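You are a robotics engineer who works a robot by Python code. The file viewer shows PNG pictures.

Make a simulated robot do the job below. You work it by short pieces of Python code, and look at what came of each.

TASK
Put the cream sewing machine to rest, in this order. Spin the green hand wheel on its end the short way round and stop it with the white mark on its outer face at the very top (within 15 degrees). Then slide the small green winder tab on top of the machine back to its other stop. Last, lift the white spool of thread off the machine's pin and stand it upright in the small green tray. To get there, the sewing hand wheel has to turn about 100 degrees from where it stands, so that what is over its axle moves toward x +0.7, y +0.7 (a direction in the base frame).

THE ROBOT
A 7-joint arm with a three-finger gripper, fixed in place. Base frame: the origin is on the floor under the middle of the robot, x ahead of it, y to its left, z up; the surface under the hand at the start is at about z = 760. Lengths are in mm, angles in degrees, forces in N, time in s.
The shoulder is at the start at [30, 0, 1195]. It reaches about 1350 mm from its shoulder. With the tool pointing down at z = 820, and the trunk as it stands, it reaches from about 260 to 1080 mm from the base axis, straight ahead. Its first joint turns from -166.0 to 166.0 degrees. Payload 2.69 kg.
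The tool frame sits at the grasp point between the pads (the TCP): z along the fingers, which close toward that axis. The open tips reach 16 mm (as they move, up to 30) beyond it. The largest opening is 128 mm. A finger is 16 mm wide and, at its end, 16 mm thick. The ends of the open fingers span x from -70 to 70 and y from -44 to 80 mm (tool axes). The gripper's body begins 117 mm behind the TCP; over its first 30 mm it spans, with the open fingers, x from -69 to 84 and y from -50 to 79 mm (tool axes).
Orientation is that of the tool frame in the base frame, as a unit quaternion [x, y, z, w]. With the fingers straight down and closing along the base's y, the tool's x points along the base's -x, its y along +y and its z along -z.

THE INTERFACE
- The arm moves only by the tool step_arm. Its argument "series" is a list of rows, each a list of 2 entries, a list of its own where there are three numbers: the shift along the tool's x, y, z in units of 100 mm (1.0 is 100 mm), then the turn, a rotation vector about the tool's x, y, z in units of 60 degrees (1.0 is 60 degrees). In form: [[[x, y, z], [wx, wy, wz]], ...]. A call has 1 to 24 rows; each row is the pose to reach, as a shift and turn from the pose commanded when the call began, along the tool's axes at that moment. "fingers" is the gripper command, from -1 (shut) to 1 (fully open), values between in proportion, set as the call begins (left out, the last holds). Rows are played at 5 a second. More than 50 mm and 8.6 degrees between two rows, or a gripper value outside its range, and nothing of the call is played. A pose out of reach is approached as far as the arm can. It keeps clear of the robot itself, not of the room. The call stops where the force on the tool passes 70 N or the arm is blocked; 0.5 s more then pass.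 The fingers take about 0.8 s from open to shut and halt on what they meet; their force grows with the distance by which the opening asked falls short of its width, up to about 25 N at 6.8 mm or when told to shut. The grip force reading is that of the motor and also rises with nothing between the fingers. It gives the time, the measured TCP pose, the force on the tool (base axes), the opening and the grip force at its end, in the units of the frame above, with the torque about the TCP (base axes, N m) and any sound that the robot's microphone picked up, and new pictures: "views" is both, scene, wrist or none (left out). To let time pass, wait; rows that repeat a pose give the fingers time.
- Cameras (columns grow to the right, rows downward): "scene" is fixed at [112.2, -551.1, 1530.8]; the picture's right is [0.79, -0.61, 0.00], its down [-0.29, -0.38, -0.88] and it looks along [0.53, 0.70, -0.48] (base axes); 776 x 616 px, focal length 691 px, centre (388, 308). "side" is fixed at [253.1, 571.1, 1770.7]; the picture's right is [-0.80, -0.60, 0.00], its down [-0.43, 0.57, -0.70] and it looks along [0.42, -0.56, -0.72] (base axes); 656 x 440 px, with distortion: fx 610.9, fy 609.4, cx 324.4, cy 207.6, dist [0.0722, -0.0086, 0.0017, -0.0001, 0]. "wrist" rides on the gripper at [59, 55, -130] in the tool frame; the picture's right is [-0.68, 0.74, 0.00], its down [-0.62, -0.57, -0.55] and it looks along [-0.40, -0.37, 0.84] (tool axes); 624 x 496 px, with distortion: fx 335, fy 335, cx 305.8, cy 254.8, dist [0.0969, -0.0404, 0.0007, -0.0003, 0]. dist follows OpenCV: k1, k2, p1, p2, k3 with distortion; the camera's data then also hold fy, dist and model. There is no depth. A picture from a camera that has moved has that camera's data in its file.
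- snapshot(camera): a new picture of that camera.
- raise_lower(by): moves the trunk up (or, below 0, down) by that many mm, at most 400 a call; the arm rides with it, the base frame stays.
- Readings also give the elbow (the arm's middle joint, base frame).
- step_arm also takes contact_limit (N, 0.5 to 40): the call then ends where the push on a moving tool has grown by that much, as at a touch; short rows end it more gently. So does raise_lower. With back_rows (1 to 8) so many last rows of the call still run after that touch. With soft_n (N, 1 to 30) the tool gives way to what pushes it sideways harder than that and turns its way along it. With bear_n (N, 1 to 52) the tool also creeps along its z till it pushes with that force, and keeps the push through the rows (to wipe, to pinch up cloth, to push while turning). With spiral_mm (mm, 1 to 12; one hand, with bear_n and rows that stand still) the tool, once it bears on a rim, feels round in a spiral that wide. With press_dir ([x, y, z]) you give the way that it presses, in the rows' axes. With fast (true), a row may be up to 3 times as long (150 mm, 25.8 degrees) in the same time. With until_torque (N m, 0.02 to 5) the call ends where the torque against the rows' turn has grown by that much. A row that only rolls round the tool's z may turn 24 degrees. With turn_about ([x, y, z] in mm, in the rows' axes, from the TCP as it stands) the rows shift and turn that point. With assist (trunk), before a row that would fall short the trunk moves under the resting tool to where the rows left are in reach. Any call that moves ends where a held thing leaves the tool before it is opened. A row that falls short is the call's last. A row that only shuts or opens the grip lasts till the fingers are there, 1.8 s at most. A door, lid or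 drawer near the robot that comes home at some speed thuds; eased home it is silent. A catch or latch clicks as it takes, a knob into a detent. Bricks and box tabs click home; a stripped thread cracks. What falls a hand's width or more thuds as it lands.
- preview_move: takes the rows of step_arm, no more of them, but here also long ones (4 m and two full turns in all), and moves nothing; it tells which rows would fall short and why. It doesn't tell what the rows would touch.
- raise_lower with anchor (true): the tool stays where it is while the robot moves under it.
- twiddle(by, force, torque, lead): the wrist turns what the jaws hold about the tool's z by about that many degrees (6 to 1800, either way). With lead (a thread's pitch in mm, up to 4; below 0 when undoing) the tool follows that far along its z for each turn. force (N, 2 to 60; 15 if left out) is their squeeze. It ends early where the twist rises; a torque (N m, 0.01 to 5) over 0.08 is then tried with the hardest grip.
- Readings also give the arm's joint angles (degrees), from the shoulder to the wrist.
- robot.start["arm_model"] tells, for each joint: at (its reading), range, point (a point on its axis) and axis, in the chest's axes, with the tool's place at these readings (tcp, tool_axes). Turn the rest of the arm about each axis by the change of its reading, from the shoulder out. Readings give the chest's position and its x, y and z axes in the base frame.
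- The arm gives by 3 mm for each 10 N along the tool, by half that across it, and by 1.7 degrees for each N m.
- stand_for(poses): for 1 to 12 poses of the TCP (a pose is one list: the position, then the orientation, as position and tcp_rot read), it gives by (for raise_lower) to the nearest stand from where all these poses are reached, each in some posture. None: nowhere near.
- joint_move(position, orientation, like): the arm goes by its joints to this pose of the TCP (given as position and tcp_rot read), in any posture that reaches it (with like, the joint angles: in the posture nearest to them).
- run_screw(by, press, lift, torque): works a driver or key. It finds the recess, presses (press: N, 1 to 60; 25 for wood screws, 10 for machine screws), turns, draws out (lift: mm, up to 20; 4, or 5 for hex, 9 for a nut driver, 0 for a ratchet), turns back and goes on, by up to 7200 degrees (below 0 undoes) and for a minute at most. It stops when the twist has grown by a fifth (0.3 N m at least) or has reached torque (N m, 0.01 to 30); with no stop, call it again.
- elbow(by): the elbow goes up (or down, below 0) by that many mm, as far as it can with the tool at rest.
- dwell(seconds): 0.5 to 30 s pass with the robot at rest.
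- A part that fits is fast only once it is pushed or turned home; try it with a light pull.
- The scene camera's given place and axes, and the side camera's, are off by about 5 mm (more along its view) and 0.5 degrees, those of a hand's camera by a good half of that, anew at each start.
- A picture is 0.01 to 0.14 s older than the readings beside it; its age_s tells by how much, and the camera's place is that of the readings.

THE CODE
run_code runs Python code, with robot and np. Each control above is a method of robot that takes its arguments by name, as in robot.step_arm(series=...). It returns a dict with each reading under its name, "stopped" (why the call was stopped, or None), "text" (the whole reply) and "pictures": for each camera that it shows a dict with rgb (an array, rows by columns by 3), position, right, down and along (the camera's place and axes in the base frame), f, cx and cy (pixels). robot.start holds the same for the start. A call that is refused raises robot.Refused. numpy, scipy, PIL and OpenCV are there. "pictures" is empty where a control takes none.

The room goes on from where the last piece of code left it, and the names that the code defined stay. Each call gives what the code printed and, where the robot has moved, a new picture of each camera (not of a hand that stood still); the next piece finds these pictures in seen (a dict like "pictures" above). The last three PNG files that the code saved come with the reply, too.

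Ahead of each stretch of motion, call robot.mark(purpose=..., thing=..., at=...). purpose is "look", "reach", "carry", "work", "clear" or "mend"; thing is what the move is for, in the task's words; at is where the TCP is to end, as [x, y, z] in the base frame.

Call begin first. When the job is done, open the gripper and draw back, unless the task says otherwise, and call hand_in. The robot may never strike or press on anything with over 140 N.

Request:
begin()

```text
The code runs in /workdir/runs/start0.
t: 0.0
position: [544.3, 438.5, 1364.7]
tcp_rot: [-0.001, 1.0, 0.0, 0.0]
ft_force: [-0.9, 0.2, 0.4]
moment: [0.01, 0.0, -0.02]
gripper_width: 128.4
finger_force: 0.1
joint angles: [-40.5, 4.8, 17.3, 80.0, 0.0, 77.9, 40.5]
elbow: [158.2, 107.5, 1707.6]
trunk travel left (down, up): [-142.0, 208.0]
chest position: [-0.8, -0.3, 1193.8]
chest axes: [[1.0, 0.0, -0.0001], [0.0, 1.0, -0.0001], [0.0001, 0.0001, 1.0]]
at 0 s; pictures: scene, wrist, side
```

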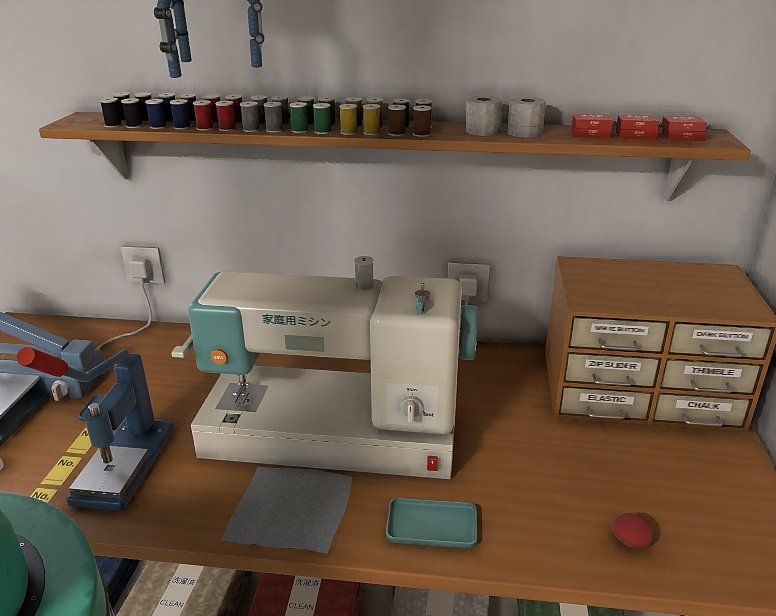

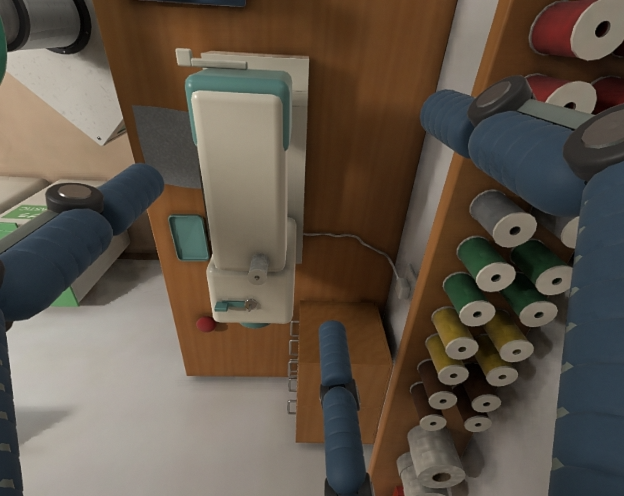

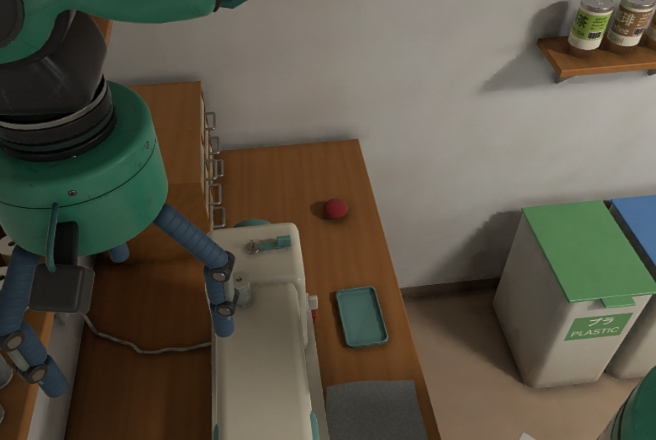

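```python
import numpy as np, cv2
from PIL import Image
S=robot.start
print(S.keys())
print(S['text'])
for k,v in S['pictures'].items():
    print(k,{a:(b if a!='rgb' else b.shape) for a,b in v.items()})
print(S['arm_model'])
def crop(p,box,sc,name):
    im=Image.fromarray(p['rgb'] if isinstance(p,dict) else p).crop(box)
    im=im.resize((int(im.width*sc),int(im.height*sc)),Image.BICUBIC); im.save(name)
P=S['pictures']
crop(P['scene'],(330,230,510,400),6,'a.png')
crop(P['side'],(190,190,410,360),5,'b.png')
crop(P['wrist'],(150,200,330,350),6,'c.png')
```

```text
dict_keys(['stopped', 'text', 't', 'position', 'tcp_rot', 'ft_force', 'moment', 'gripper_width', 'finger_force', 'joint angles', 'elbow', 'trunk travel left (down, up)', 'chest position', 'chest axes', 'pictures', 'arm_model'])
t: 0.0
position: [544.3, 438.5, 1364.7]
tcp_rot: [-0.001, 1.0, 0.0, 0.0]
ft_force: [-0.9, 0.2, 0.4]
moment: [0.01, 0.0, -0.02]
gripper_width: 128.4
finger_force: 0.1
joint angles: [-40.5, 4.8, 17.3, 80.0, 0.0, 77.9, 40.5]
elbow: [158.2, 107.5, 1707.6]
trunk travel left (down, up): [-142.0, 208.0]
chest position: [-0.8, -0.3, 1193.8]
chest axes: [[1.0, 0.0, -0.0001], [0.0, 1.0, -0.0001], [0.0001, 0.0001, 1.0]]
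scene {'position': array([ 112.2, -551.1, 1530.8]), 'right': array([ 0.7928, -0.6095,  0.    ]), 'down': array([-0.2922, -0.3801, -0.8776]), 'along': array([ 0.5349,  0.6957, -0.4795]), 'f': 690.6, 'cx': 388.0, 'cy': 308.0, 'age_s': 0.096, 'rgb': (616, 776, 3)}
wrist {'position': array([ 483.6,  493.8, 1494.3]), 'right': array([ 0.677 ,  0.7361, -0.0014]), 'down': array([ 0.6161, -0.5655,  0.5483]), 'along': array([ 0.4028, -0.3721, -0.8363]), 'f': 335.0, 'cx': 305.8, 'cy': 254.8, 'fy': 335.0, 'dist': array([ 0.0969, -0.0404,  0.0007, -0.0003,  0.    ]), 'model': 'radial', 'age_s': 0.098, 'rgb': (496, 624, 3)}
side {'position': array([ 253.1,  571.1, 1770.7]), 'right': array([-0.7971, -0.6039,  0.    ]), 'down': array([-0.4327,  0.5711, -0.6975]), 'along': array([ 0.4212, -0.556 , -0.7166]), 'f': 610.9, 'cx': 324.4, 'cy': 207.6, 'fy': 609.4, 'dist': array([ 0.0722, -0.0086,  0.0017, -0.0001,  0.    ]), 'model': 'radial', 'age_s': 0.098, 'rgb': (440, 656, 3)}
{'at': [-40.52, 4.78, 17.27, 80.01, 0.0, 77.93, 40.51], 'range': [[-164.0, 164.0], [-84.0, 118.0], [-26.0, 95.0], [2.0, 147.0], [-164.0, 164.0], [-115.0, 115.0], [-172.0, 172.0]], 'point': [[29.9, -0.1, -177.7], [29.9, -0.1, 0.3], [47.4, 14.8, 274.9], [157.7, 109.1, 513.5], [285.9, 218.7, 523.4], [543.1, 438.5, 451.1], [543.1, 438.5, 381.1]], 'axis': [[0.0001, 0.0001, -1.0], [-0.6497, 0.7602, 0.0], [-0.6497, 0.7602, 0.0], [-0.6497, 0.7602, 0.0], [0.7434, 0.6353, -0.209], [-0.6497, 0.7602, 0.0], [0.0001, 0.0001, -1.0]], 'slides': [False, False, False, False, False, False, False], 'tcp': [543.2, 438.5, 171.1], 'tool_axes': [[-1.0, -0.0001, -0.0001], [-0.0001, 1.0, 0.0001], [0.0001, 0.0001, -1.0]]}
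at 0 s; pictures: a.png, b.png, c.png
```

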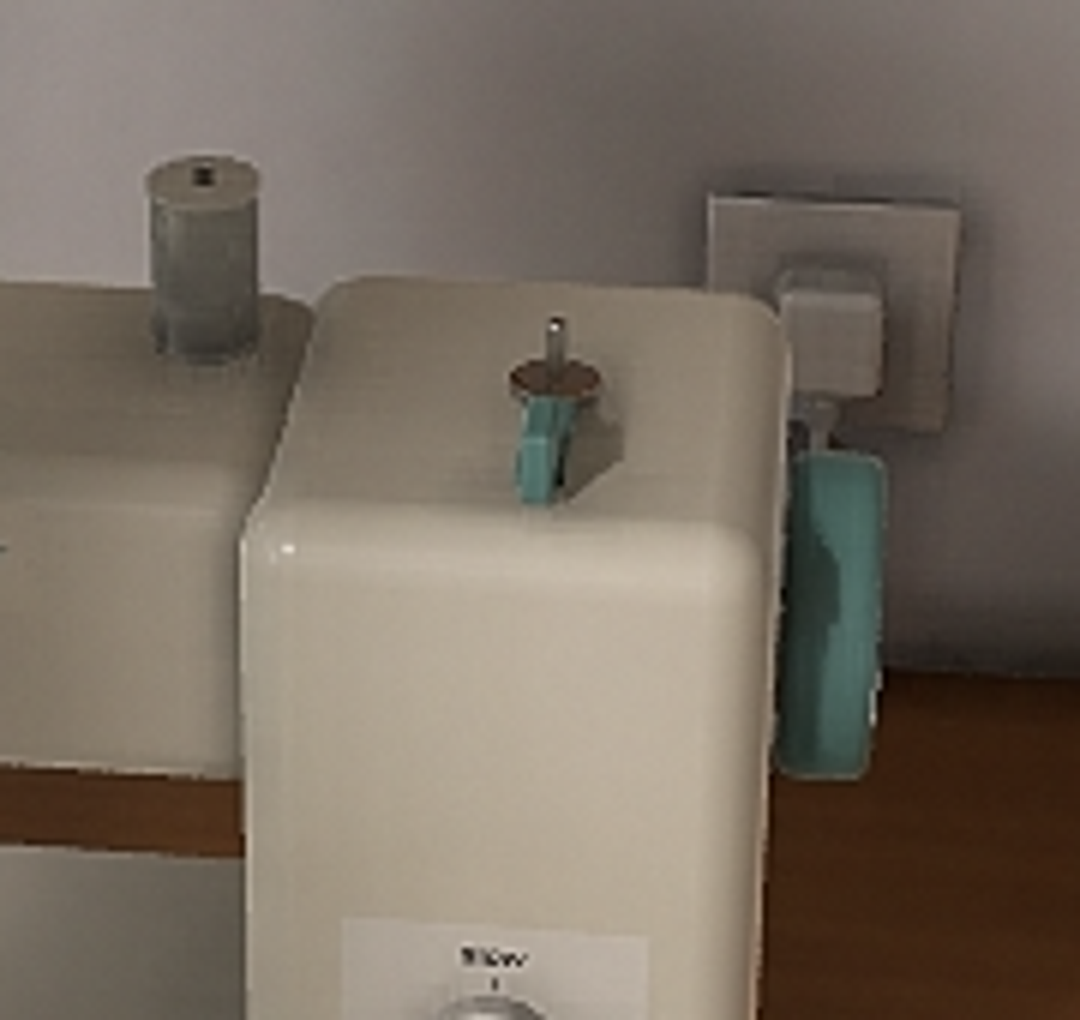

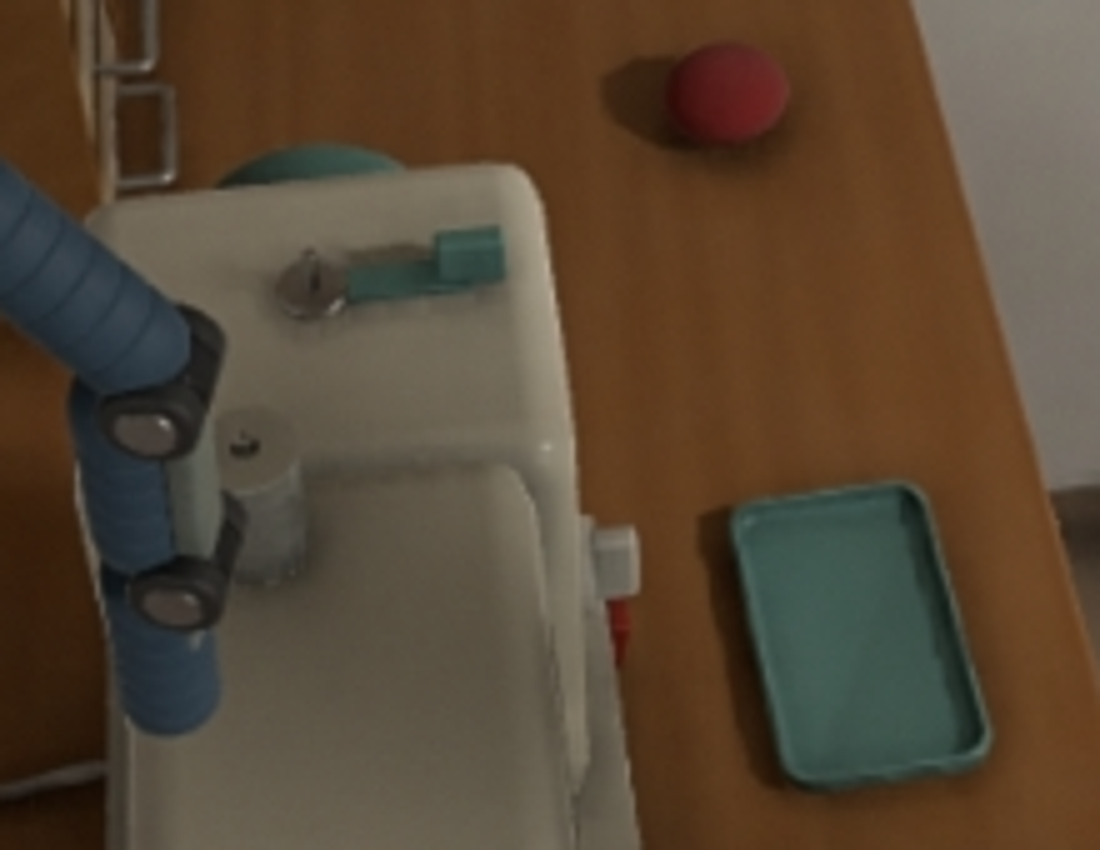

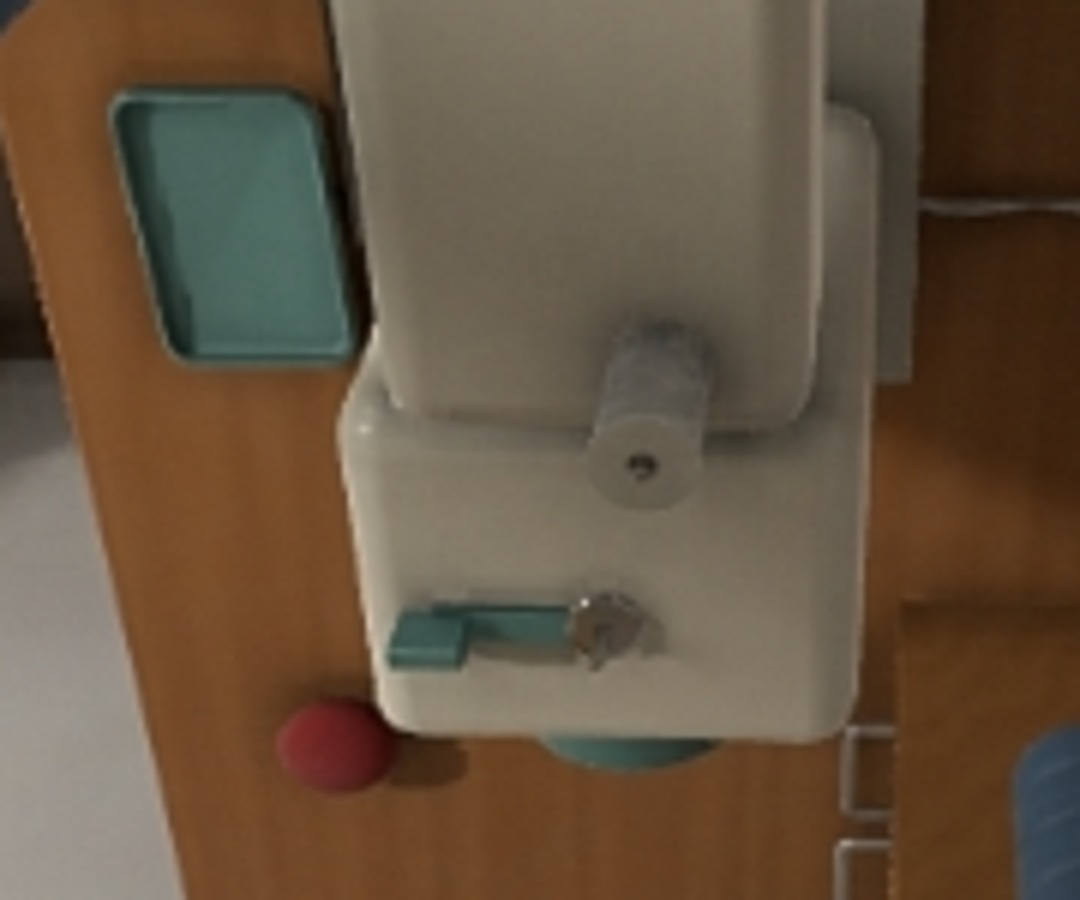

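```python
from scipy.spatial.transform import Rotation as Rot, Slerp
from scipy.optimize import least_squares
def KD(p):
    K=np.array([[p['f'],0,p['cx']],[0,p.get('fy',p['f']),p['cy']],[0,0,1.]])
    D=np.array(p.get('dist',np.zeros(5)),float)
    R=np.array([p['right'],p['down'],p['along']],float)
    return K,D,R
def ray(p,uv):
    K,D,R=KD(p)
    x=cv2.undistortPoints(np.array([[uv]],float),K,D)[0,0]
    d=R.T@np.array([x[0],x[1],1]); return np.array(p['position'],float),d/np.linalg.norm(d)
def proj(p,X):
    K,D,R=KD(p); X=np.atleast_2d(np.array(X,float))
    Xc=(X-np.array(p['position']))@R.T
    return cv2.projectPoints(Xc,np.zeros(3),np.zeros(3),K,D)[0][:,0]
def tri(obs):
    A=np.zeros((3,3));b=np.zeros(3)
    for p,uv in obs:
        o,d=ray(p,uv);M=np.eye(3)-np.outer(d,d);A+=M;b+=M@o
    X=np.linalg.solve(A,b)
    return X,[np.round(proj(p,X)[0]-np.array(uv),1) for p,uv in obs]
def onz(p,uv,z):
    o,d=ray(p,uv);return o+d*(z-o[2])/d[2]
def cr(box,sc): return lambda x,y:(box[0]+x/sc-0.5,box[1]+y/sc-0.5)
a=cr((330,230),6);b=cr((190,190),5);c=cr((150,200),6)
sc,sd,wr=P['scene'],P['side'],P['wrist']
np.set_printoptions(precision=1,suppress=True)
for n,pa,pb,pc in [('spooltop',(203,180),(245,447),(642,464)),('wpin',(557,320),(310,255),(596,663)),('disc',(556,379),(313,287),(605,627)),('tabtop',(538,430),(470,236),(425,660))]:
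    print(n,tri([(sc,a(*pa)),(sd,b(*pb)),(wr,c(*pc))]))
print('ball',tri([(sc,(632,530)),(sd,b(728,93)),(wr,c(336,745))]))
print('tray',tri([(sc,(432,521)),(sd,b(860,632)),(wr,c(236,226))]))
for uv in [(196,459),(451,478),(550,417),(752,431),(100,552),(776,607)]:
    print(uv,onz(sc,uv,760))
crop(sc,(170,240,500,570),3.2,'a.png')
crop(sc,(440,290,500,370),13,'b.png')
```

```text
spooltop (array([ 661.7,  229. , 1091.6]), [array([-1.6,  1.3]), array([-0. ,  1.8]), array([0.4, 3.6])])
wpin (array([ 712.2,  150.3, 1066.6]), [array([-2.1,  2. ]), array([-0.5,  1.3]), array([0.1, 3.5])])
disc (array([ 712.7,  150.1, 1050.5]), [array([-1.8,  1.7]), array([-0.4,  1.5]), array([0.1, 3.3])])
tabtop (array([ 678.5,  114.2, 1063.8]), [array([-0.8,  0.9]), array([-0.2,  2.1]), array([-0.2,  2.8])])
ball (array([ 809.7, -201.8,  787.1]), [array([-2.6,  2.4]), array([-0.4,  1.2]), array([-0. ,  2.5])])
tray (array([603.5,  -8.1, 776.1]), [array([-3.7,  2.2]), array([-0.6,  1. ]), array([0.5, 3. ])])
(196, 459) [399.9 346.7 760. ]
(451, 478) [705.4  54.6 760. ]
(550, 417) [953.8  63.4 760. ]
(752, 431) [1204.2 -179.2  760. ]
(100, 552) [210.8 245.1 760. ]
(776, 607) [ 877.9 -381.9  760. ]
at 0 s; pictures: a.png, b.png
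```

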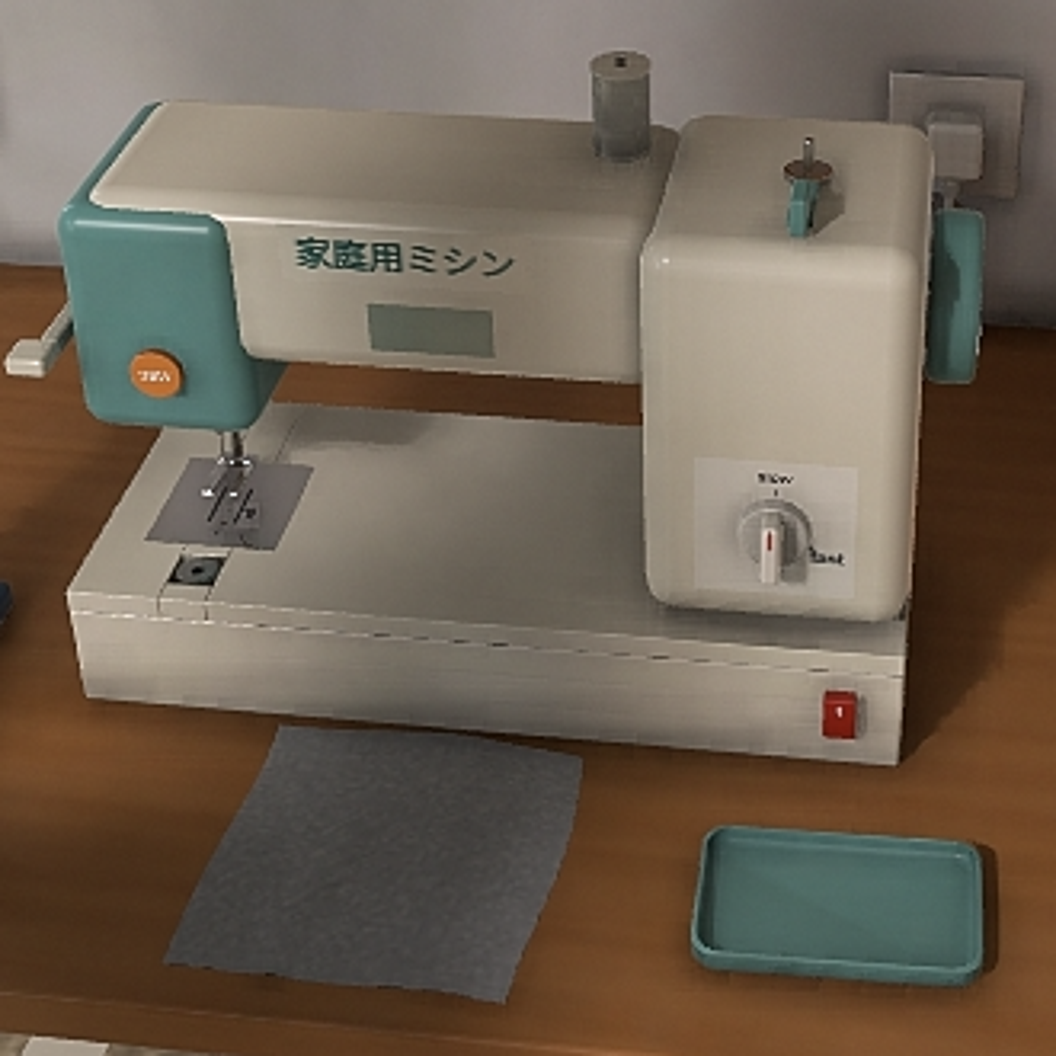

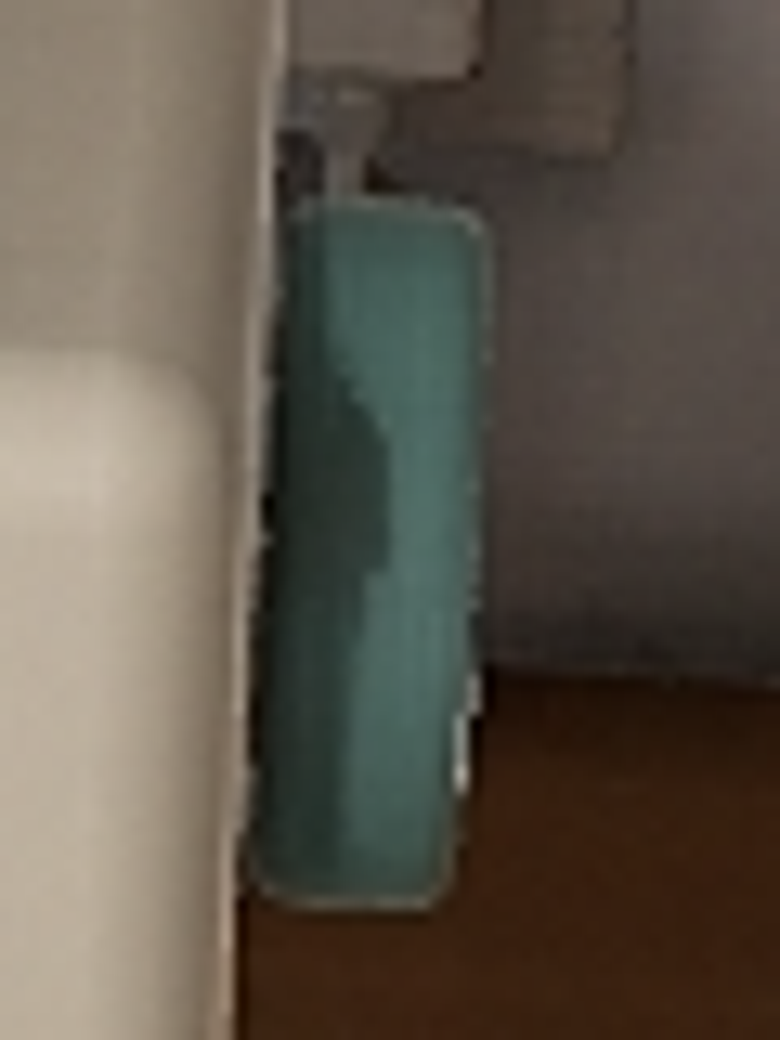

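```python
ang=np.radians(-43.7)
U=np.array([np.cos(ang),np.sin(ang),0]);V=np.array([-np.sin(ang),np.cos(ang),0]);Z=np.array([0,0,1.])
M=np.array([U,V,Z])
def m(X): return M@np.array(X)
def w(u,v,z): return u*U+v*V+z*Z
def onplane(p,uv,n,d0):
    o,d=ray(p,uv);return o+d*(d0-o@n)/(d@n)
for n,X in [('spool',[661.7,229,1091.6]),('wpin',[712.5,150.2,1050.5]),('tab',[678.5,114.2,1063.8]),('tray',[603.5,-8.1,776]),('ball',[809.7,-201.8,787]),('cabFL',[953.8,63.4,760]),('cabFR',[1204.2,-179.2,760]),('mFR',[705.4,54.6,760]),('scene',sc['position']),('start',S['position'])]:
    print(n,m(X))
bb=cr((440,290),13)
for v0 in (600,610,620):
    print(v0,[m(onplane(sc,bb(*q),V,v0)) for q in [(385,203),(350,908),(478,555),(272,555)]])
for u0 in (480,490,500):
    print(u0,m(onplane(sd,b(315,145),U,u0)),m(onplane(wr,c(632,771),U,u0)))
# cabinet top corners
print(m(tri([(sc,(566,312)),(wr,c(902,640))])[0]),tri([(sc,(566,312)),(wr,c(902,640))])[1])
for z in (950,970): print([m(onz(sc,q,z)) for q in [(566,312),(557,257),(738,265)]])
print('cab top', m(onplane(sc,(566,312),V,700)))
# shelf
print('shelf',[m(onplane(sc,q,V,760)) for q in [(40,128),(750,150)]])
def quat(x,y,z): return Rot.from_matrix(np.array([x,y,z]).T).as_quat()
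C=w(485,612,990)
for tilt in (0,10,20,30):
    t=np.radians(tilt)
    for nm,side in (('top',Z),('front',-V)):
        z=-U*np.cos(t)-side*np.sin(t); y=side*np.cos(t)-U*np.sin(t); x=np.cross(y,z)
        r=robot.stand_for(poses=[list(C)+list(quat(x,y,z))])
        print(tilt,nm,r['text'])
```

```text
spool [ 320.2  622.7 1091.6]
wpin [ 411.3  600.8 1050.5]
tab [ 411.6  551.3 1063.8]
tray [441.9 411.1 776. ]
ball [724.8 413.5 787. ]
cabFL [645.8 704.8 760. ]
cabFR [994.4 702.4 760. ]
mFR [472.3 526.8 760. ]
scene [ 461.9 -320.9 1530.8]
start [  90.6  693.1 1364.7]
600 [array([ 485.4,  600. , 1036.8]), array([486.6, 600. , 940.1]), array([498.9, 600. , 990.4]), array([474.8, 600. , 988.9])]
610 [array([ 485.6,  610. , 1031.5]), array([486.8, 610. , 933.7]), array([499.3, 610. , 984.5]), array([474.9, 610. , 983. ])]
620 [array([ 485.9,  620. , 1026.1]), array([487.1, 620. , 927.2]), array([499.7, 620. , 978.7]), array([475. , 620. , 977.1])]
480 [ 480.   594.9 1045. ] [ 480.   602.2 1032.7]
490 [ 490.   595.  1034.5] [ 490.   600.3 1022.9]
500 [ 500.   595.1 1024. ] [ 500.   598.4 1013.1]
[602.3 700.7 928.9] [array([-30.6,  24.7]), array([ 5.5, 27.4])]
[array([656.8, 754.6, 950. ]), array([665.8, 987.1, 950. ]), array([1017.9,  986.6,  950. ])]
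[array([650.1, 717.6, 970. ]), array([658.7, 942.1, 970. ]), array([998.8, 941.6, 970. ])]
cab top [646.9 700.  979.5]
shelf [array([-235.6,  760. , 1243.3]), array([ 894.7,  760. , 1240.5])]
0 top by: None
0 front by: None
10 top by: 200.0
10 front by: None
20 top by: 0.0
20 front by: -100.0
30 top by: 0.0
30 front by: -100.0
at 0 s; pictures: scene, wrist, side
```

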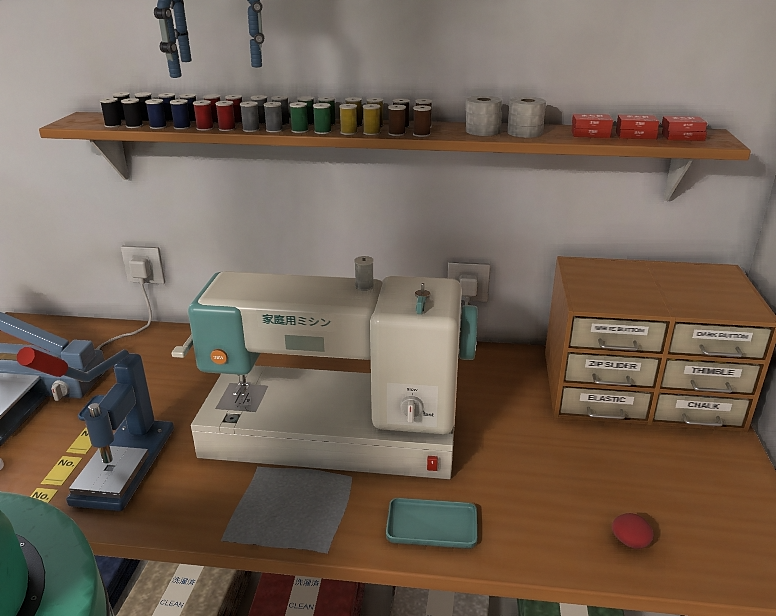

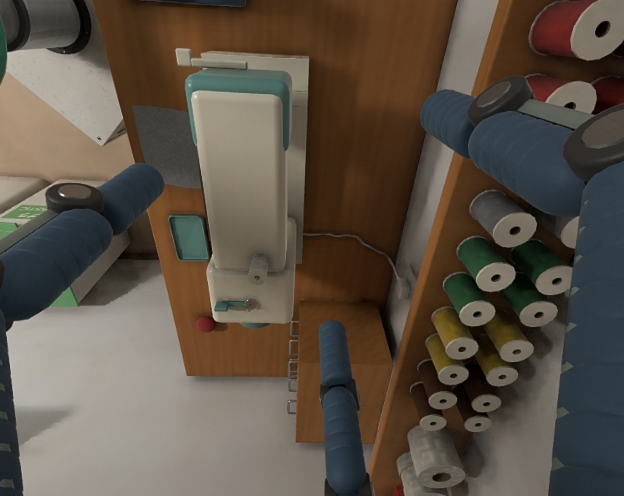

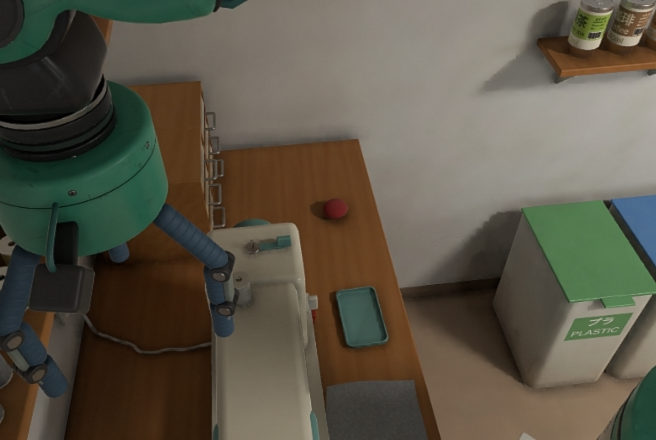

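```python
AM=S['arm_model']
def fk(q,chest=np.array([-0.8,-0.3,1193.8]),allp=False):
    pts=np.array(AM['point'],float);ax=np.array(AM['axis'],float);ax/=np.linalg.norm(ax,axis=1)[:,None]
    R=np.eye(3);t=np.zeros(3);out=[]
    for i in range(7):
        Ri=Rot.from_rotvec(ax[i]*np.radians(q[i]-AM['at'][i])).as_matrix()
        out.append(R@pts[i]+t+chest)
        t=R@(pts[i]-Ri@pts[i])+t;R=R@Ri
    p=R@np.array(AM['tcp'])+t+chest;Rt=R@np.array(AM['tool_axes']).T
    return (p,Rt,out) if allp else (p,Rt)
lo,hi=np.array(AM['range']).T
def ik(p,R,q0):
    def f(q):
        pp,RR=fk(q);return np.r_[pp-p,300*Rot.from_matrix(RR@R.T).as_rotvec(),0.02*(q-q0)]
    s=least_squares(f,np.clip(q0,lo+.1,hi-.1),bounds=(lo,hi));return s.x,np.linalg.norm(s.fun[:6])
def wheelR(phi,th,idle):
    ph,t=np.radians(phi),np.radians(th)
    side=Z*np.cos(ph)+V*np.sin(ph)
    z=-U*np.cos(t)-side*np.sin(t);y=U*np.sin(t)-side*np.cos(t);x=np.cross(y,z)
    return np.array([x,y,z]).T@Rot.from_euler('z',90-idle,degrees=True).as_matrix(),y
p0=np.array(S['position']);R0=Rot.from_quat(S['tcp_rot']).as_matrix()
C=w(489,600,986)
for idle in (90,-30,210):
  for th in (45,60):
    q=np.array(AM['at'],float)
    R1,y=wheelR(-85,th,idle);p1=C+29*y
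    sl=Slerp([0,1],Rot.from_matrix([R0,R1]))
    for s in np.linspace(0,1,12): q,e=ik(p0+(p1-p0)*s,sl(s).as_matrix(),q)
    print(idle,th,'turn',np.degrees(Rot.from_matrix(R1@R0.T).magnitude()).round())
    for phi in (-85,-60,-35,-10,15):
        R1,y=wheelR(phi,th,idle);q,e=ik(C+29*y,R1,q);print('  ',phi,q,round(e,1))
# shelf front edge
for v0 in (740,770,800,830):
    print(v0,m(onplane(sc,(400,139),V,v0)),m(onplane(wr,(444,200),V,v0)),m(onplane(wr,(390,400),V,v0)))
crop(sc,(130,0,290,100),6,'a.png');crop(sd,(0,100,260,420),3.5,'b.png')
for n,obs in [('tip+x',[(sc,(256,62)),(sd,(222,326)),(wr,(146,183))]),('tip+y',[(sc,(175,71)),(sd,(55,385)),(wr,(446,115))]),('tip-x',[(sc,(186,57)),(sd,(119,254)),(wr,(332,333))])]:
    X,e=tri(obs);print(n,R0.T@(X-p0),e)
```

```text
90 45 turn 119.0
   -85 [13.2 47.1 29.3 70.5 75.7 95.  35.6] 0.0
   -60 [11.8 43.  26.4 73.  64.  83.6 58.1] 0.0
   -35 [ 8.8 42.7 22.4 71.8 48.6 79.4 84.3] 0.0
   -10 [  5.   46.3  18.   67.   32.7  84.1 110.5] 0.0
   15 [  1.3  53.6  13.5  59.4  20.1  96.5 133. ] 0.0
90 60 turn 128.0
   -85 [14.5 39.2 35.4 78.1 87.2 86.6 29.8] 0.0
   -60 [12.5 33.8 31.  81.8 73.2 70.2 51.9] 0.0
   -35 [ 8.3 33.4 25.2 80.7 51.4 62.6 81.9] 0.0
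   -10 [  3.2  37.9  19.8  74.7  28.2  68.5 112.4] 0.0
   15 [ -1.6  46.8  14.7  65.2  11.4  84.8 135.1] 0.0
-30 45 turn 157.0
   -85 [  12.9   29.8   90.4    2.    77.7   99.9 -172. ] 47.5
   -60 [  11.8   24.3   91.2    3.9   63.6   93.9 -161.3] 0.0
   -35 [   8.8   24.3   85.3    5.9   47.6   93.7 -139.9] 0.0
   -10 [   5.    30.2   75.6    6.6   33.1  100.  -119.3] 0.0
   15 [   1.3   40.7   63.1    6.7   21.5  111.4 -101.2] 0.0
-30 60 turn 147.0
   -85 [  14.2   25.8   95.     2.    81.4   91.9 -172. ] 63.7
   -60 [  12.5    8.6   95.    21.7   67.3   77.4 -167.3] 0.0
   -35 [   8.3    9.4   87.3   23.4   45.9   75.4 -142.7] 0.0
   -10 [   3.2   17.5   76.7   21.5   26.2   83.3 -119.8] 0.0
   15 [  -1.6   31.1   63.7   18.1   11.5   98.4 -102.2] 0.0
210 45 turn 90.0
   -85 [ 13.2  40.7  43.8  59.2  76.   95.7 -81.3] 0.0
   -60 [ 11.8  36.6  40.7  62.2  63.7  84.9 -59.3] 0.0
   -35 [  8.8  36.6  36.1  61.6  48.3  81.1 -33.8] 0.0
   -10 [ 5.  40.8 30.7 57.6 32.6 85.9 -8.4] 0.0
   15 [ 1.3 48.8 24.8 50.9 20.2 98.2 13.6] 0.0
210 60 turn 87.0
   -85 [ 14.5  29.6  55.7  62.4  86.9  86.8 -85.1] 0.0
   -60 [ 12.5  24.2  50.9  66.9  71.7  71.5 -63.5] 0.0
   -35 [  8.3  24.5  44.1  66.9  50.   65.1 -34.8] 0.0
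   -10 [ 3.2 30.  37.2 61.9 27.6 71.3 -6. ] 0.0
   15 [-1.6 40.3 30.2 53.7 11.4 87.4 15.6] 0.0
740 [ 366.3  740.  1247.4] [  56.6  740.  1384.6] [ 175.7  740.  1381.8]
770 [ 363.6  770.  1239.4] [  86.1  770.  1317.3] [ 278.4  770.  1312.8]
800 [ 360.9  800.  1231.4] [ 115.6  800.  1250. ] [ 381.   800.  1243.7]
830 [ 358.2  830.  1223.4] [ 145.2  830.  1182.7] [ 483.7  830.  1174.7]
tip+x [ 27.5 -57.3  17.4] [array([-47.3,  20.2]), array([-10.3, -32.7]), array([45.5, 78.6])]
tip+y [ 7.8 76.3 14.2] [array([ 7.8, -5.8]), array([ 4.8, 13.4]), array([ -8., -10.])]
tip-x [  2.1  -1.6 -34. ] [array([ 18. , -20.3]), array([ 6.5, 30.4]), array([-31.9, -35.5])]
at 0 s; pictures: a.png, b.png
```

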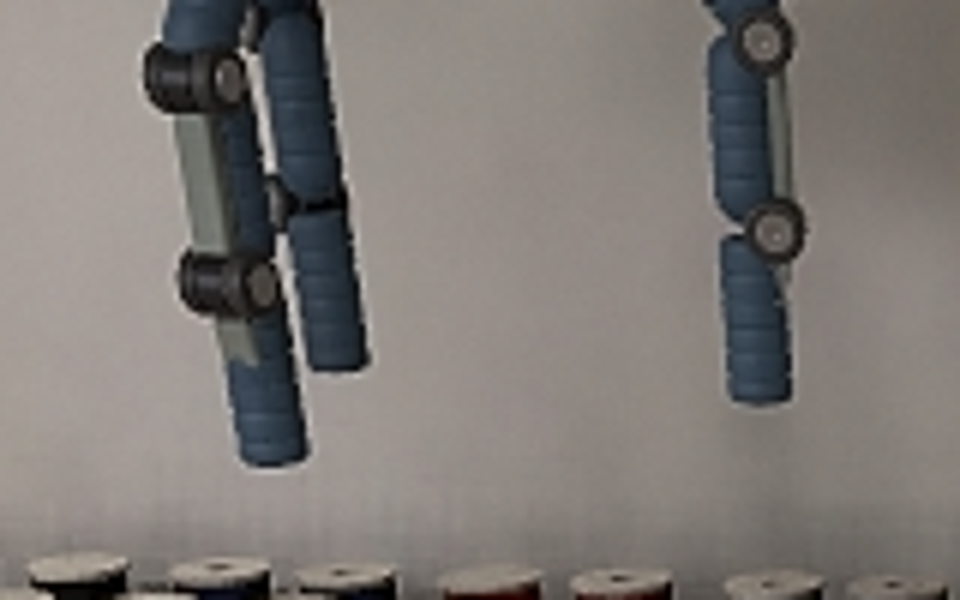

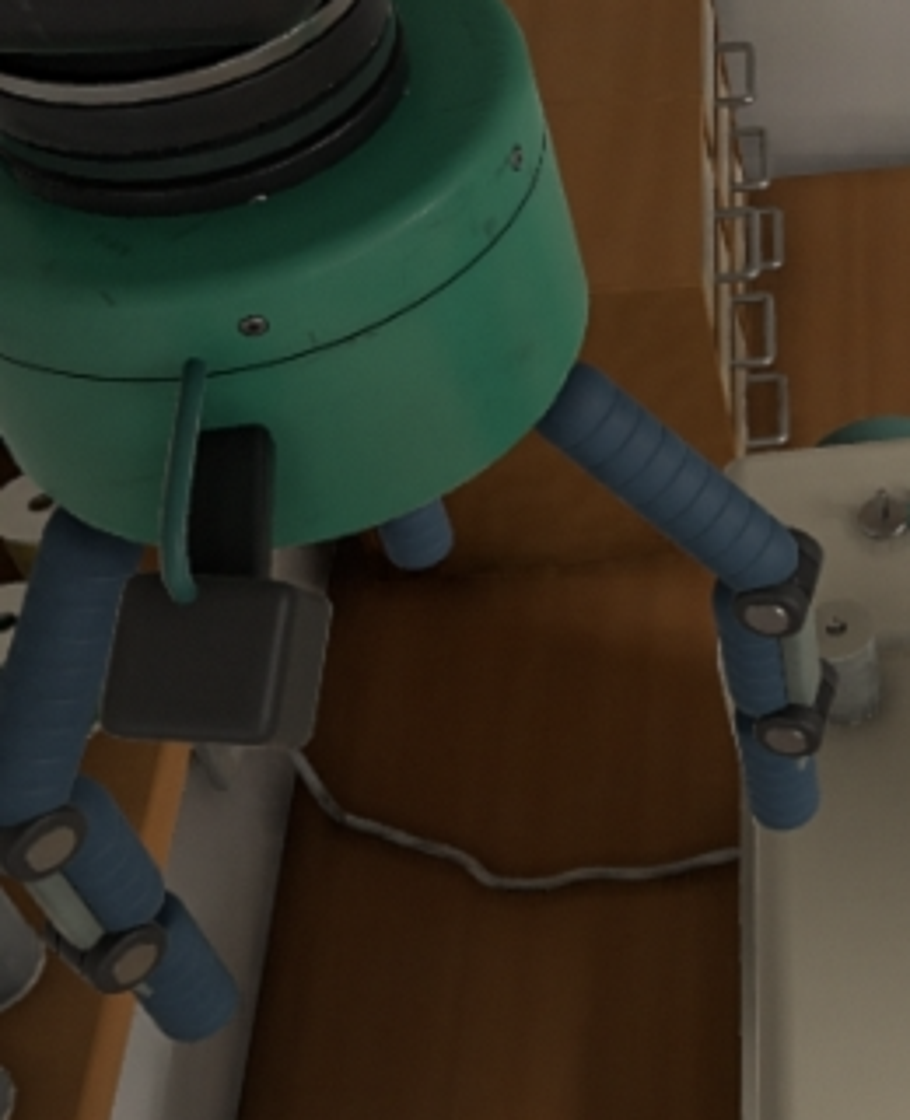

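```python
def overlay(p,curves,box,scale,name,gain=1.0):
    im=np.array(Image.fromarray(p['rgb']).crop(box).resize((int((box[2]-box[0])*scale),int((box[3]-box[1])*scale)),Image.BICUBIC))
    im=np.clip(im*gain,0,255).astype(np.uint8).copy()
    for cv in curves:
        uv=(proj(p,cv)+0.5-np.array(box[:2]))*scale
        if len(uv)==1: cv2.circle(im,tuple(int(x) for x in uv[0]),3,(255,0,0),-1)
        else: cv2.polylines(im,[np.round(uv).astype(np.int32)],False,(255,255,0),1,cv2.LINE_AA)
    Image.fromarray(im).save(name)
def circle(c,e1,e2,r,n=60):
    t=np.linspace(0,2*np.pi,n)[:,None];return np.array(c)+r*(np.cos(t)*e1+np.sin(t)*e2)
def fing(p,R,r,zt):
    out=[]
    for a_ in (90,-30,210):
        e=R@np.array([np.cos(np.radians(a_)),np.sin(np.radians(a_)),0])
        for z in (zt,zt-30): out.append(circle(p+e*r+R[:,2]*z,R[:,0],R[:,1],8))
    return out
F=fing(p0,R0,72.2,16)
overlay(sc,F,(130,0,290,100),6,'a.png');overlay(sd,F,(0,200,260,420),4,'b.png');overlay(wr,F,(0,0,624,496),2,'c.png',1.3)
```

```text
at 0 s; pictures: a.png, b.png, c.png
```

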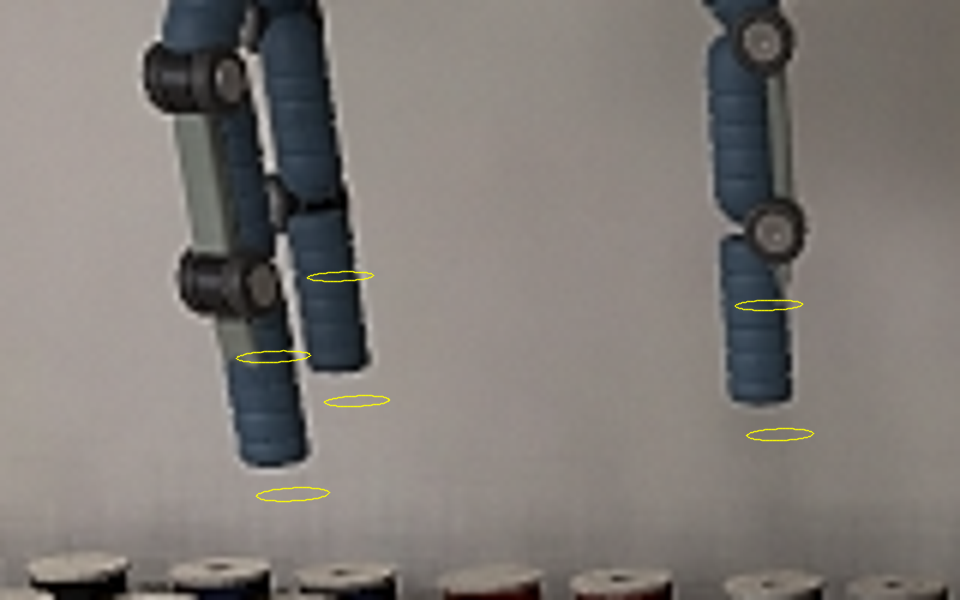

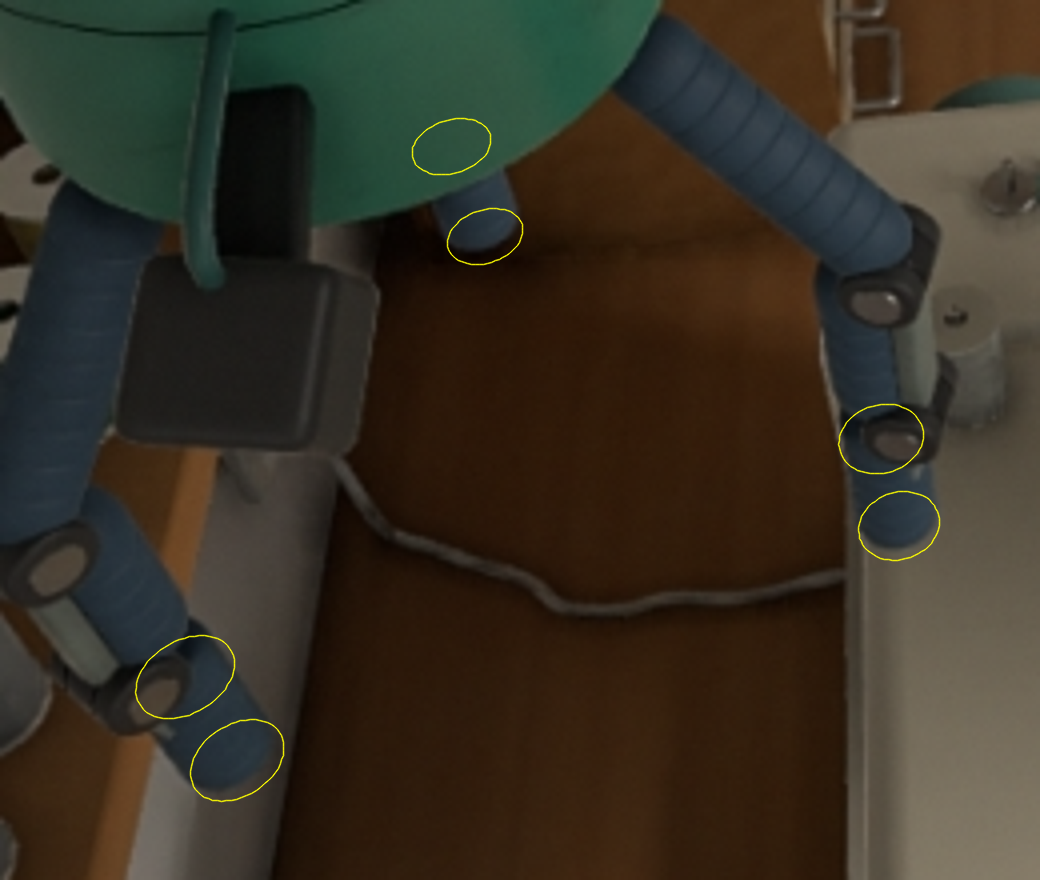

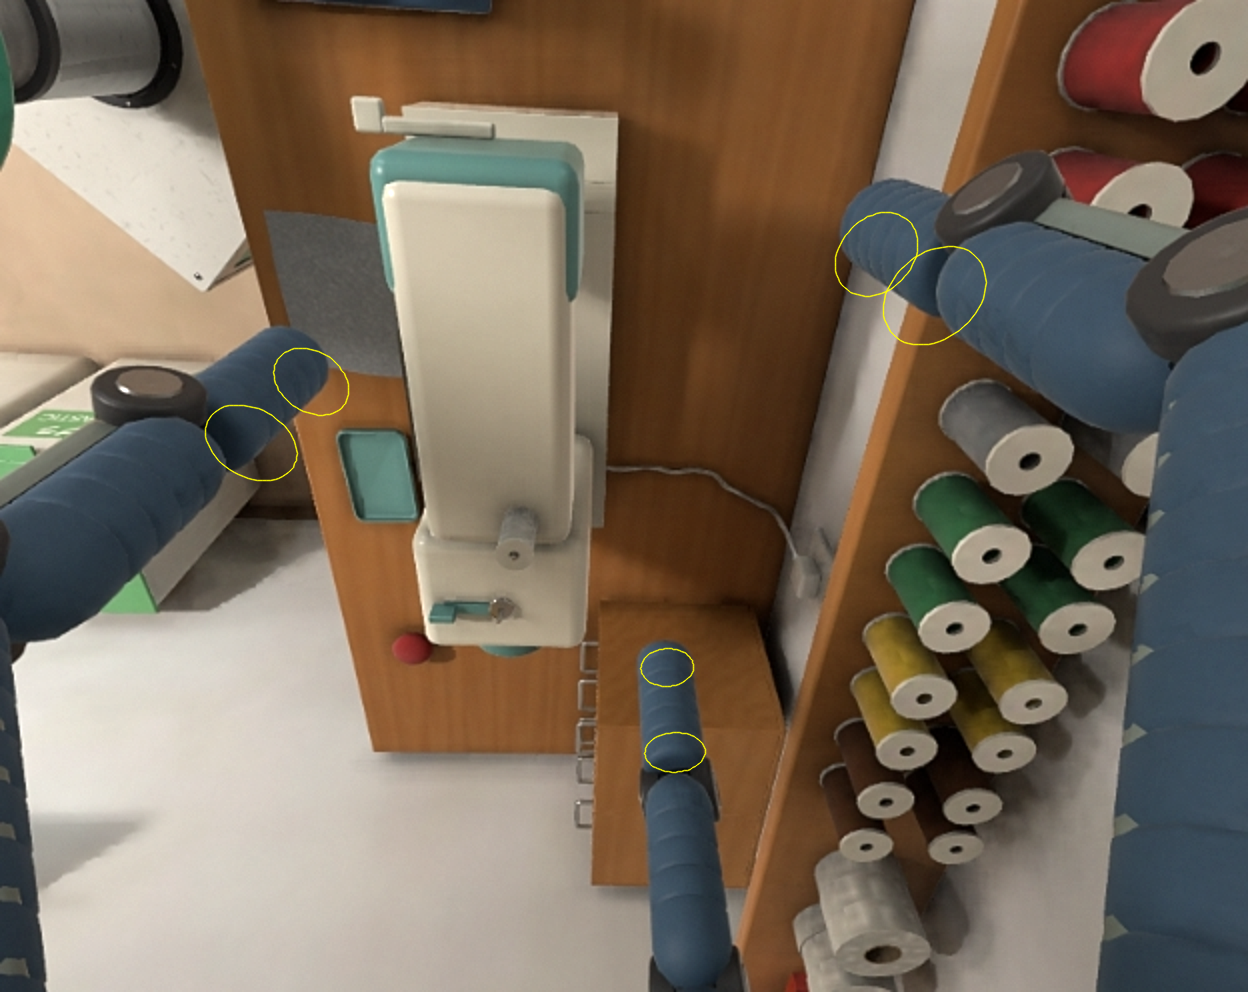

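```python
CAMP=R0.T@(np.array(wr['position'])-p0); CAMR=R0.T@KD(wr)[2].T
def simcam(p,R):
    d=dict(wr);d['position']=p+R@CAMP;A=R@CAMR;d['right'],d['down'],d['along']=A.T;return d
BOX={'pillar':((340,530,760),(473,672,1042)),'arm':((40,540,930),(340,660,1040)),'base':((48,525,760),(473,700,830)),'spool':((305,608,1035),(335,638,1093)),'tab':((402,540,1040),(422,612,1068)),'shelf':((-300,805,1205),(950,960,1290)),'cab':((645,680,760),(1000,950,982)),'dial':((390,505,860),(432,535,910)),'table':((-900,320,700),(1010,960,762)),'wall':((-900,945,0),(1400,1000,2500))}
def handpts(p,R,r=72,zt=20):
    L=[]
    for a_ in (90,-30,210):
        e=np.array([np.cos(np.radians(a_)),np.sin(np.radians(a_)),0])
        for z in np.linspace(zt-6,-65,9): L.append((*(e*r+[0,0,z]),9))
        for z in (zt-40,zt-83): L.append((*(e*(r+6)+[0,0,z]),13))
        for s in np.linspace(0,1,6): L.append((*(e*(r+(45-r)*s)+[0,0,-65-55*s]),10))
    for z in (-140,-170,-200):
        for a_ in np.radians(np.arange(0,360,30)): L.append((40*np.cos(a_),40*np.sin(a_),z,25))
    L+= [(59,55,-140,30),(0,0,-240,55),(0,0,-280,70)]
    L=np.array(L);return (L[:,:3]@R.T+p),L[:,3]
def clear(poses,r=72,zt=20):
    res={}
    for p,R in poses:
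        X,rad=handpts(p,R,r,zt);X=X@M.T
        for n,(l,h) in BOX.items():
            d=(np.linalg.norm(np.maximum(0,np.maximum(np.array(l)-X,X-np.array(h))),axis=1)-rad).min()
            res[n]=round(min(res.get(n,1e9),d))
    return res
def bez(ps,s):
    ps=[np.array(x,float) for x in ps]
    while len(ps)>1: ps=[(1-s)*x+s*y for x,y in zip(ps,ps[1:])]
    return ps[0]
def rows_of(poses,base):
    pb,Rb=base
    return [[list(map(float,Rb.T@(p-pb)/100)),list(map(float,np.degrees(Rot.from_matrix(Rb.T@R).as_rotvec())/60))] for p,R in poses]
TH=55;PH0=-88
Rg,yg=wheelR(PH0,TH,90);pg=C+29*yg-12*Rg[:,2];ppre=pg-70*Rg[:,2]
print(m(pg),m(ppre))
ctrl=[p0,w(330,600,1290),w(560,490,1220),ppre]
sl=Slerp([0,1],Rot.from_matrix([R0,Rg]))
path=lambda s:(bez(ctrl,s),sl(s).as_matrix())
for s in np.linspace(0,1,11):
    p,R=path(s);cm=simcam(p,R)
    print(round(s,1),m(p),m(cm['position']),proj(cm,[w(411,560,1050),w(320,622,1090),C]).ravel(),min(clear([(p,R)]).items(),key=lambda x:x[1]))
print(robot.preview_move(series=rows_of([path(s) for s in np.linspace(0,1,21)[1:]],(p0,R0)))['text'])
```

```text
[519.6 606.8 985.8] [559.8 549.5 987.8]
0.0 [  90.6  693.1 1364.7] [   8.5  691.1 1494.3] [226.9 306.6 256.6 279.7 257.  314.3] ('shelf', 76)
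0.1 [ 161.9  664.8 1342.3] [ 103.3  670.4 1484. ] [256.8 331.8 287.2 289.1 290.6 343.5] ('shelf', 85)
0.2 [ 231.3  636.7 1319.1] [ 198.7  646.2 1468.7] [286.8 343.8 315.1 280.5 326.5 362. ] ('shelf', 100)
0.3 [ 297.5  609.8 1294.2] [ 292.2  619.6 1447.2] [313.2 340.9 334.5 254.2 362.3 367.8] ('shelf', 119)
0.4 [ 359.2  585.2 1266.6] [ 381.1  591.6 1418.3] [331.2 323.6 339.4 215.5 393.5 359.9] ('spool', 133)
0.5 [ 415.   564.1 1235.3] [ 462.9  563.5 1381.1] [335.9 296.2 327.  175.5 414.7 339.6] ('tab', 99)
0.6 [ 463.7  547.5 1199.3] [ 534.8  536.8 1334.8] [325.1 266.3 299.6 145.4 421.5 311.1] ('tab', 80)
0.7 [ 503.8  536.7 1157.5] [ 594.6  513.  1278.8] [299.4 241.3 262.3 131.2 411.7 280.8] ('pillar', 50)
0.8 [ 534.1  532.6 1109. ] [ 640.  494. 1213.] [260.3 225.6 219.4 132.9 385.5 253.4] ('pillar', 45)
0.9 [ 553.2  536.5 1052.7] [ 668.9  481.4 1137. ] [206.6 219.5 171.2 146.4 342.2 230.8] ('pillar', 47)
1.0 [559.8 549.5 987.8] [ 679.5  477.3 1050.9] [129.8 220.4 112.9 167.3 276.1 210.2] ('pillar', 40)
every row is in reach
at 0 s; pictures: scene, wrist, side
```

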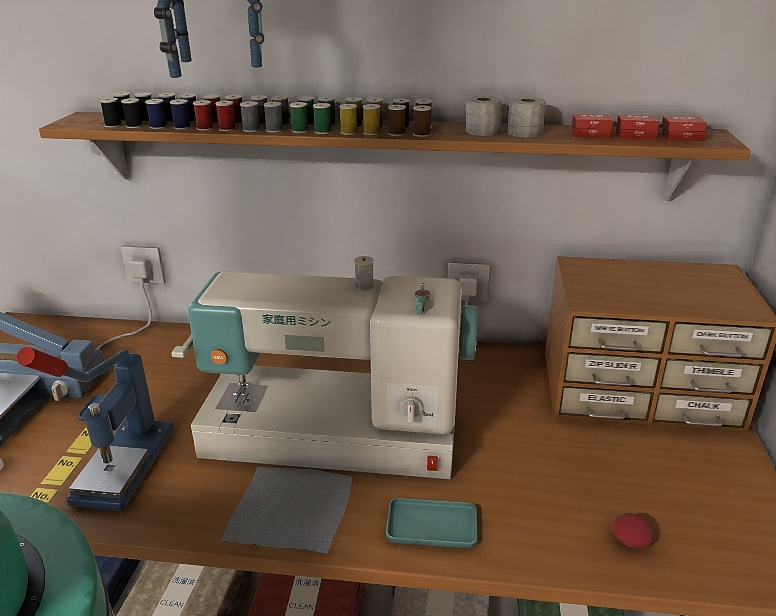

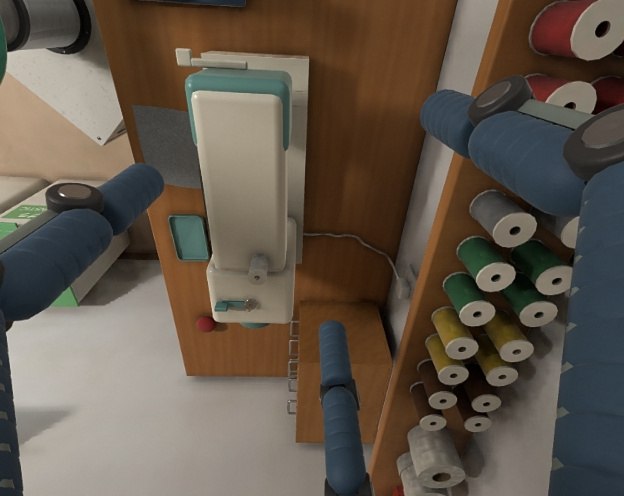

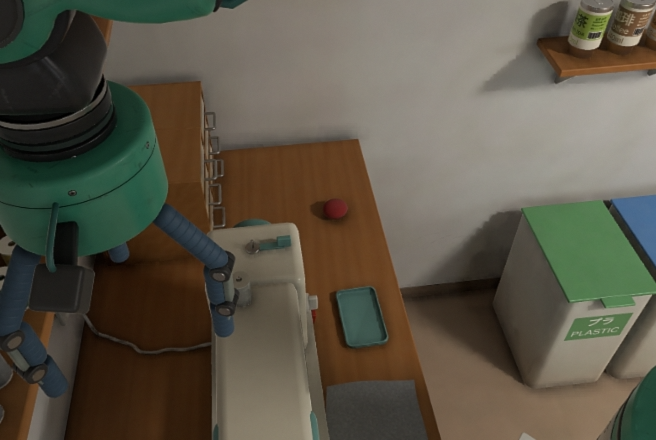

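```python
LOG=[]
def pose_of(r): return np.array(r['position'],float),Rot.from_quat(r['tcp_rot']).as_matrix()
CMD=(p0.copy(),R0.copy())
def go(poses,show=True,**kw):
    global CMD,last
    r=robot.step_arm(series=rows_of(poses,CMD),**kw);last=r;LOG.append(r)
    CMD=poses[-1] if not r['stopped'] else pose_of(r)
    p,R=pose_of(r)
    if show:
        print(r['text']);print('uvz',m(p),'err',m(p-poses[-1][0]),np.degrees(Rot.from_matrix(R@poses[-1][1].T).magnitude()).round(2),'F uvz',m(r['ft_force']),'T uvz x100',100*m(r['moment']))
    return r
robot.mark(purpose='reach',thing='green hand wheel',at=[float(x) for x in pg])
r=go([path(s) for s in np.linspace(0,0.65,14)[1:]])
```

```text
t: 3.1
position: [723.4, 57.8, 1179.6]
tcp_rot: [0.402, 0.758, 0.385, -0.339]
ft_force: [0.0, 0.4, -0.1]
moment: [0.04, -0.03, 0.01]
gripper_width: 128.4
finger_force: 0.1
joint angles: [13.7, 23.4, 25.5, 79.9, 51.6, 91.0, 23.2]
elbow: [368.2, -81.4, 1596.8]
joints allow a turn about the tool's z of: [150.0, -200.0]
trunk travel left (down, up): [-142.0, 208.0]
chest position: [-0.5, -0.1, 1193.8]
chest axes: [[1.0, 0.0, -0.0003], [0.0, 1.0, -0.0003], [0.0003, 0.0003, 1.0]]
uvz [ 483.1  541.6 1179.6] err [-1.8  0.3  0.5] 0.24 F uvz [-0.3  0.3 -0.1] T uvz x100 [5.  0.6 1. ]
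at 3 s; pictures: scene, wrist, side
```

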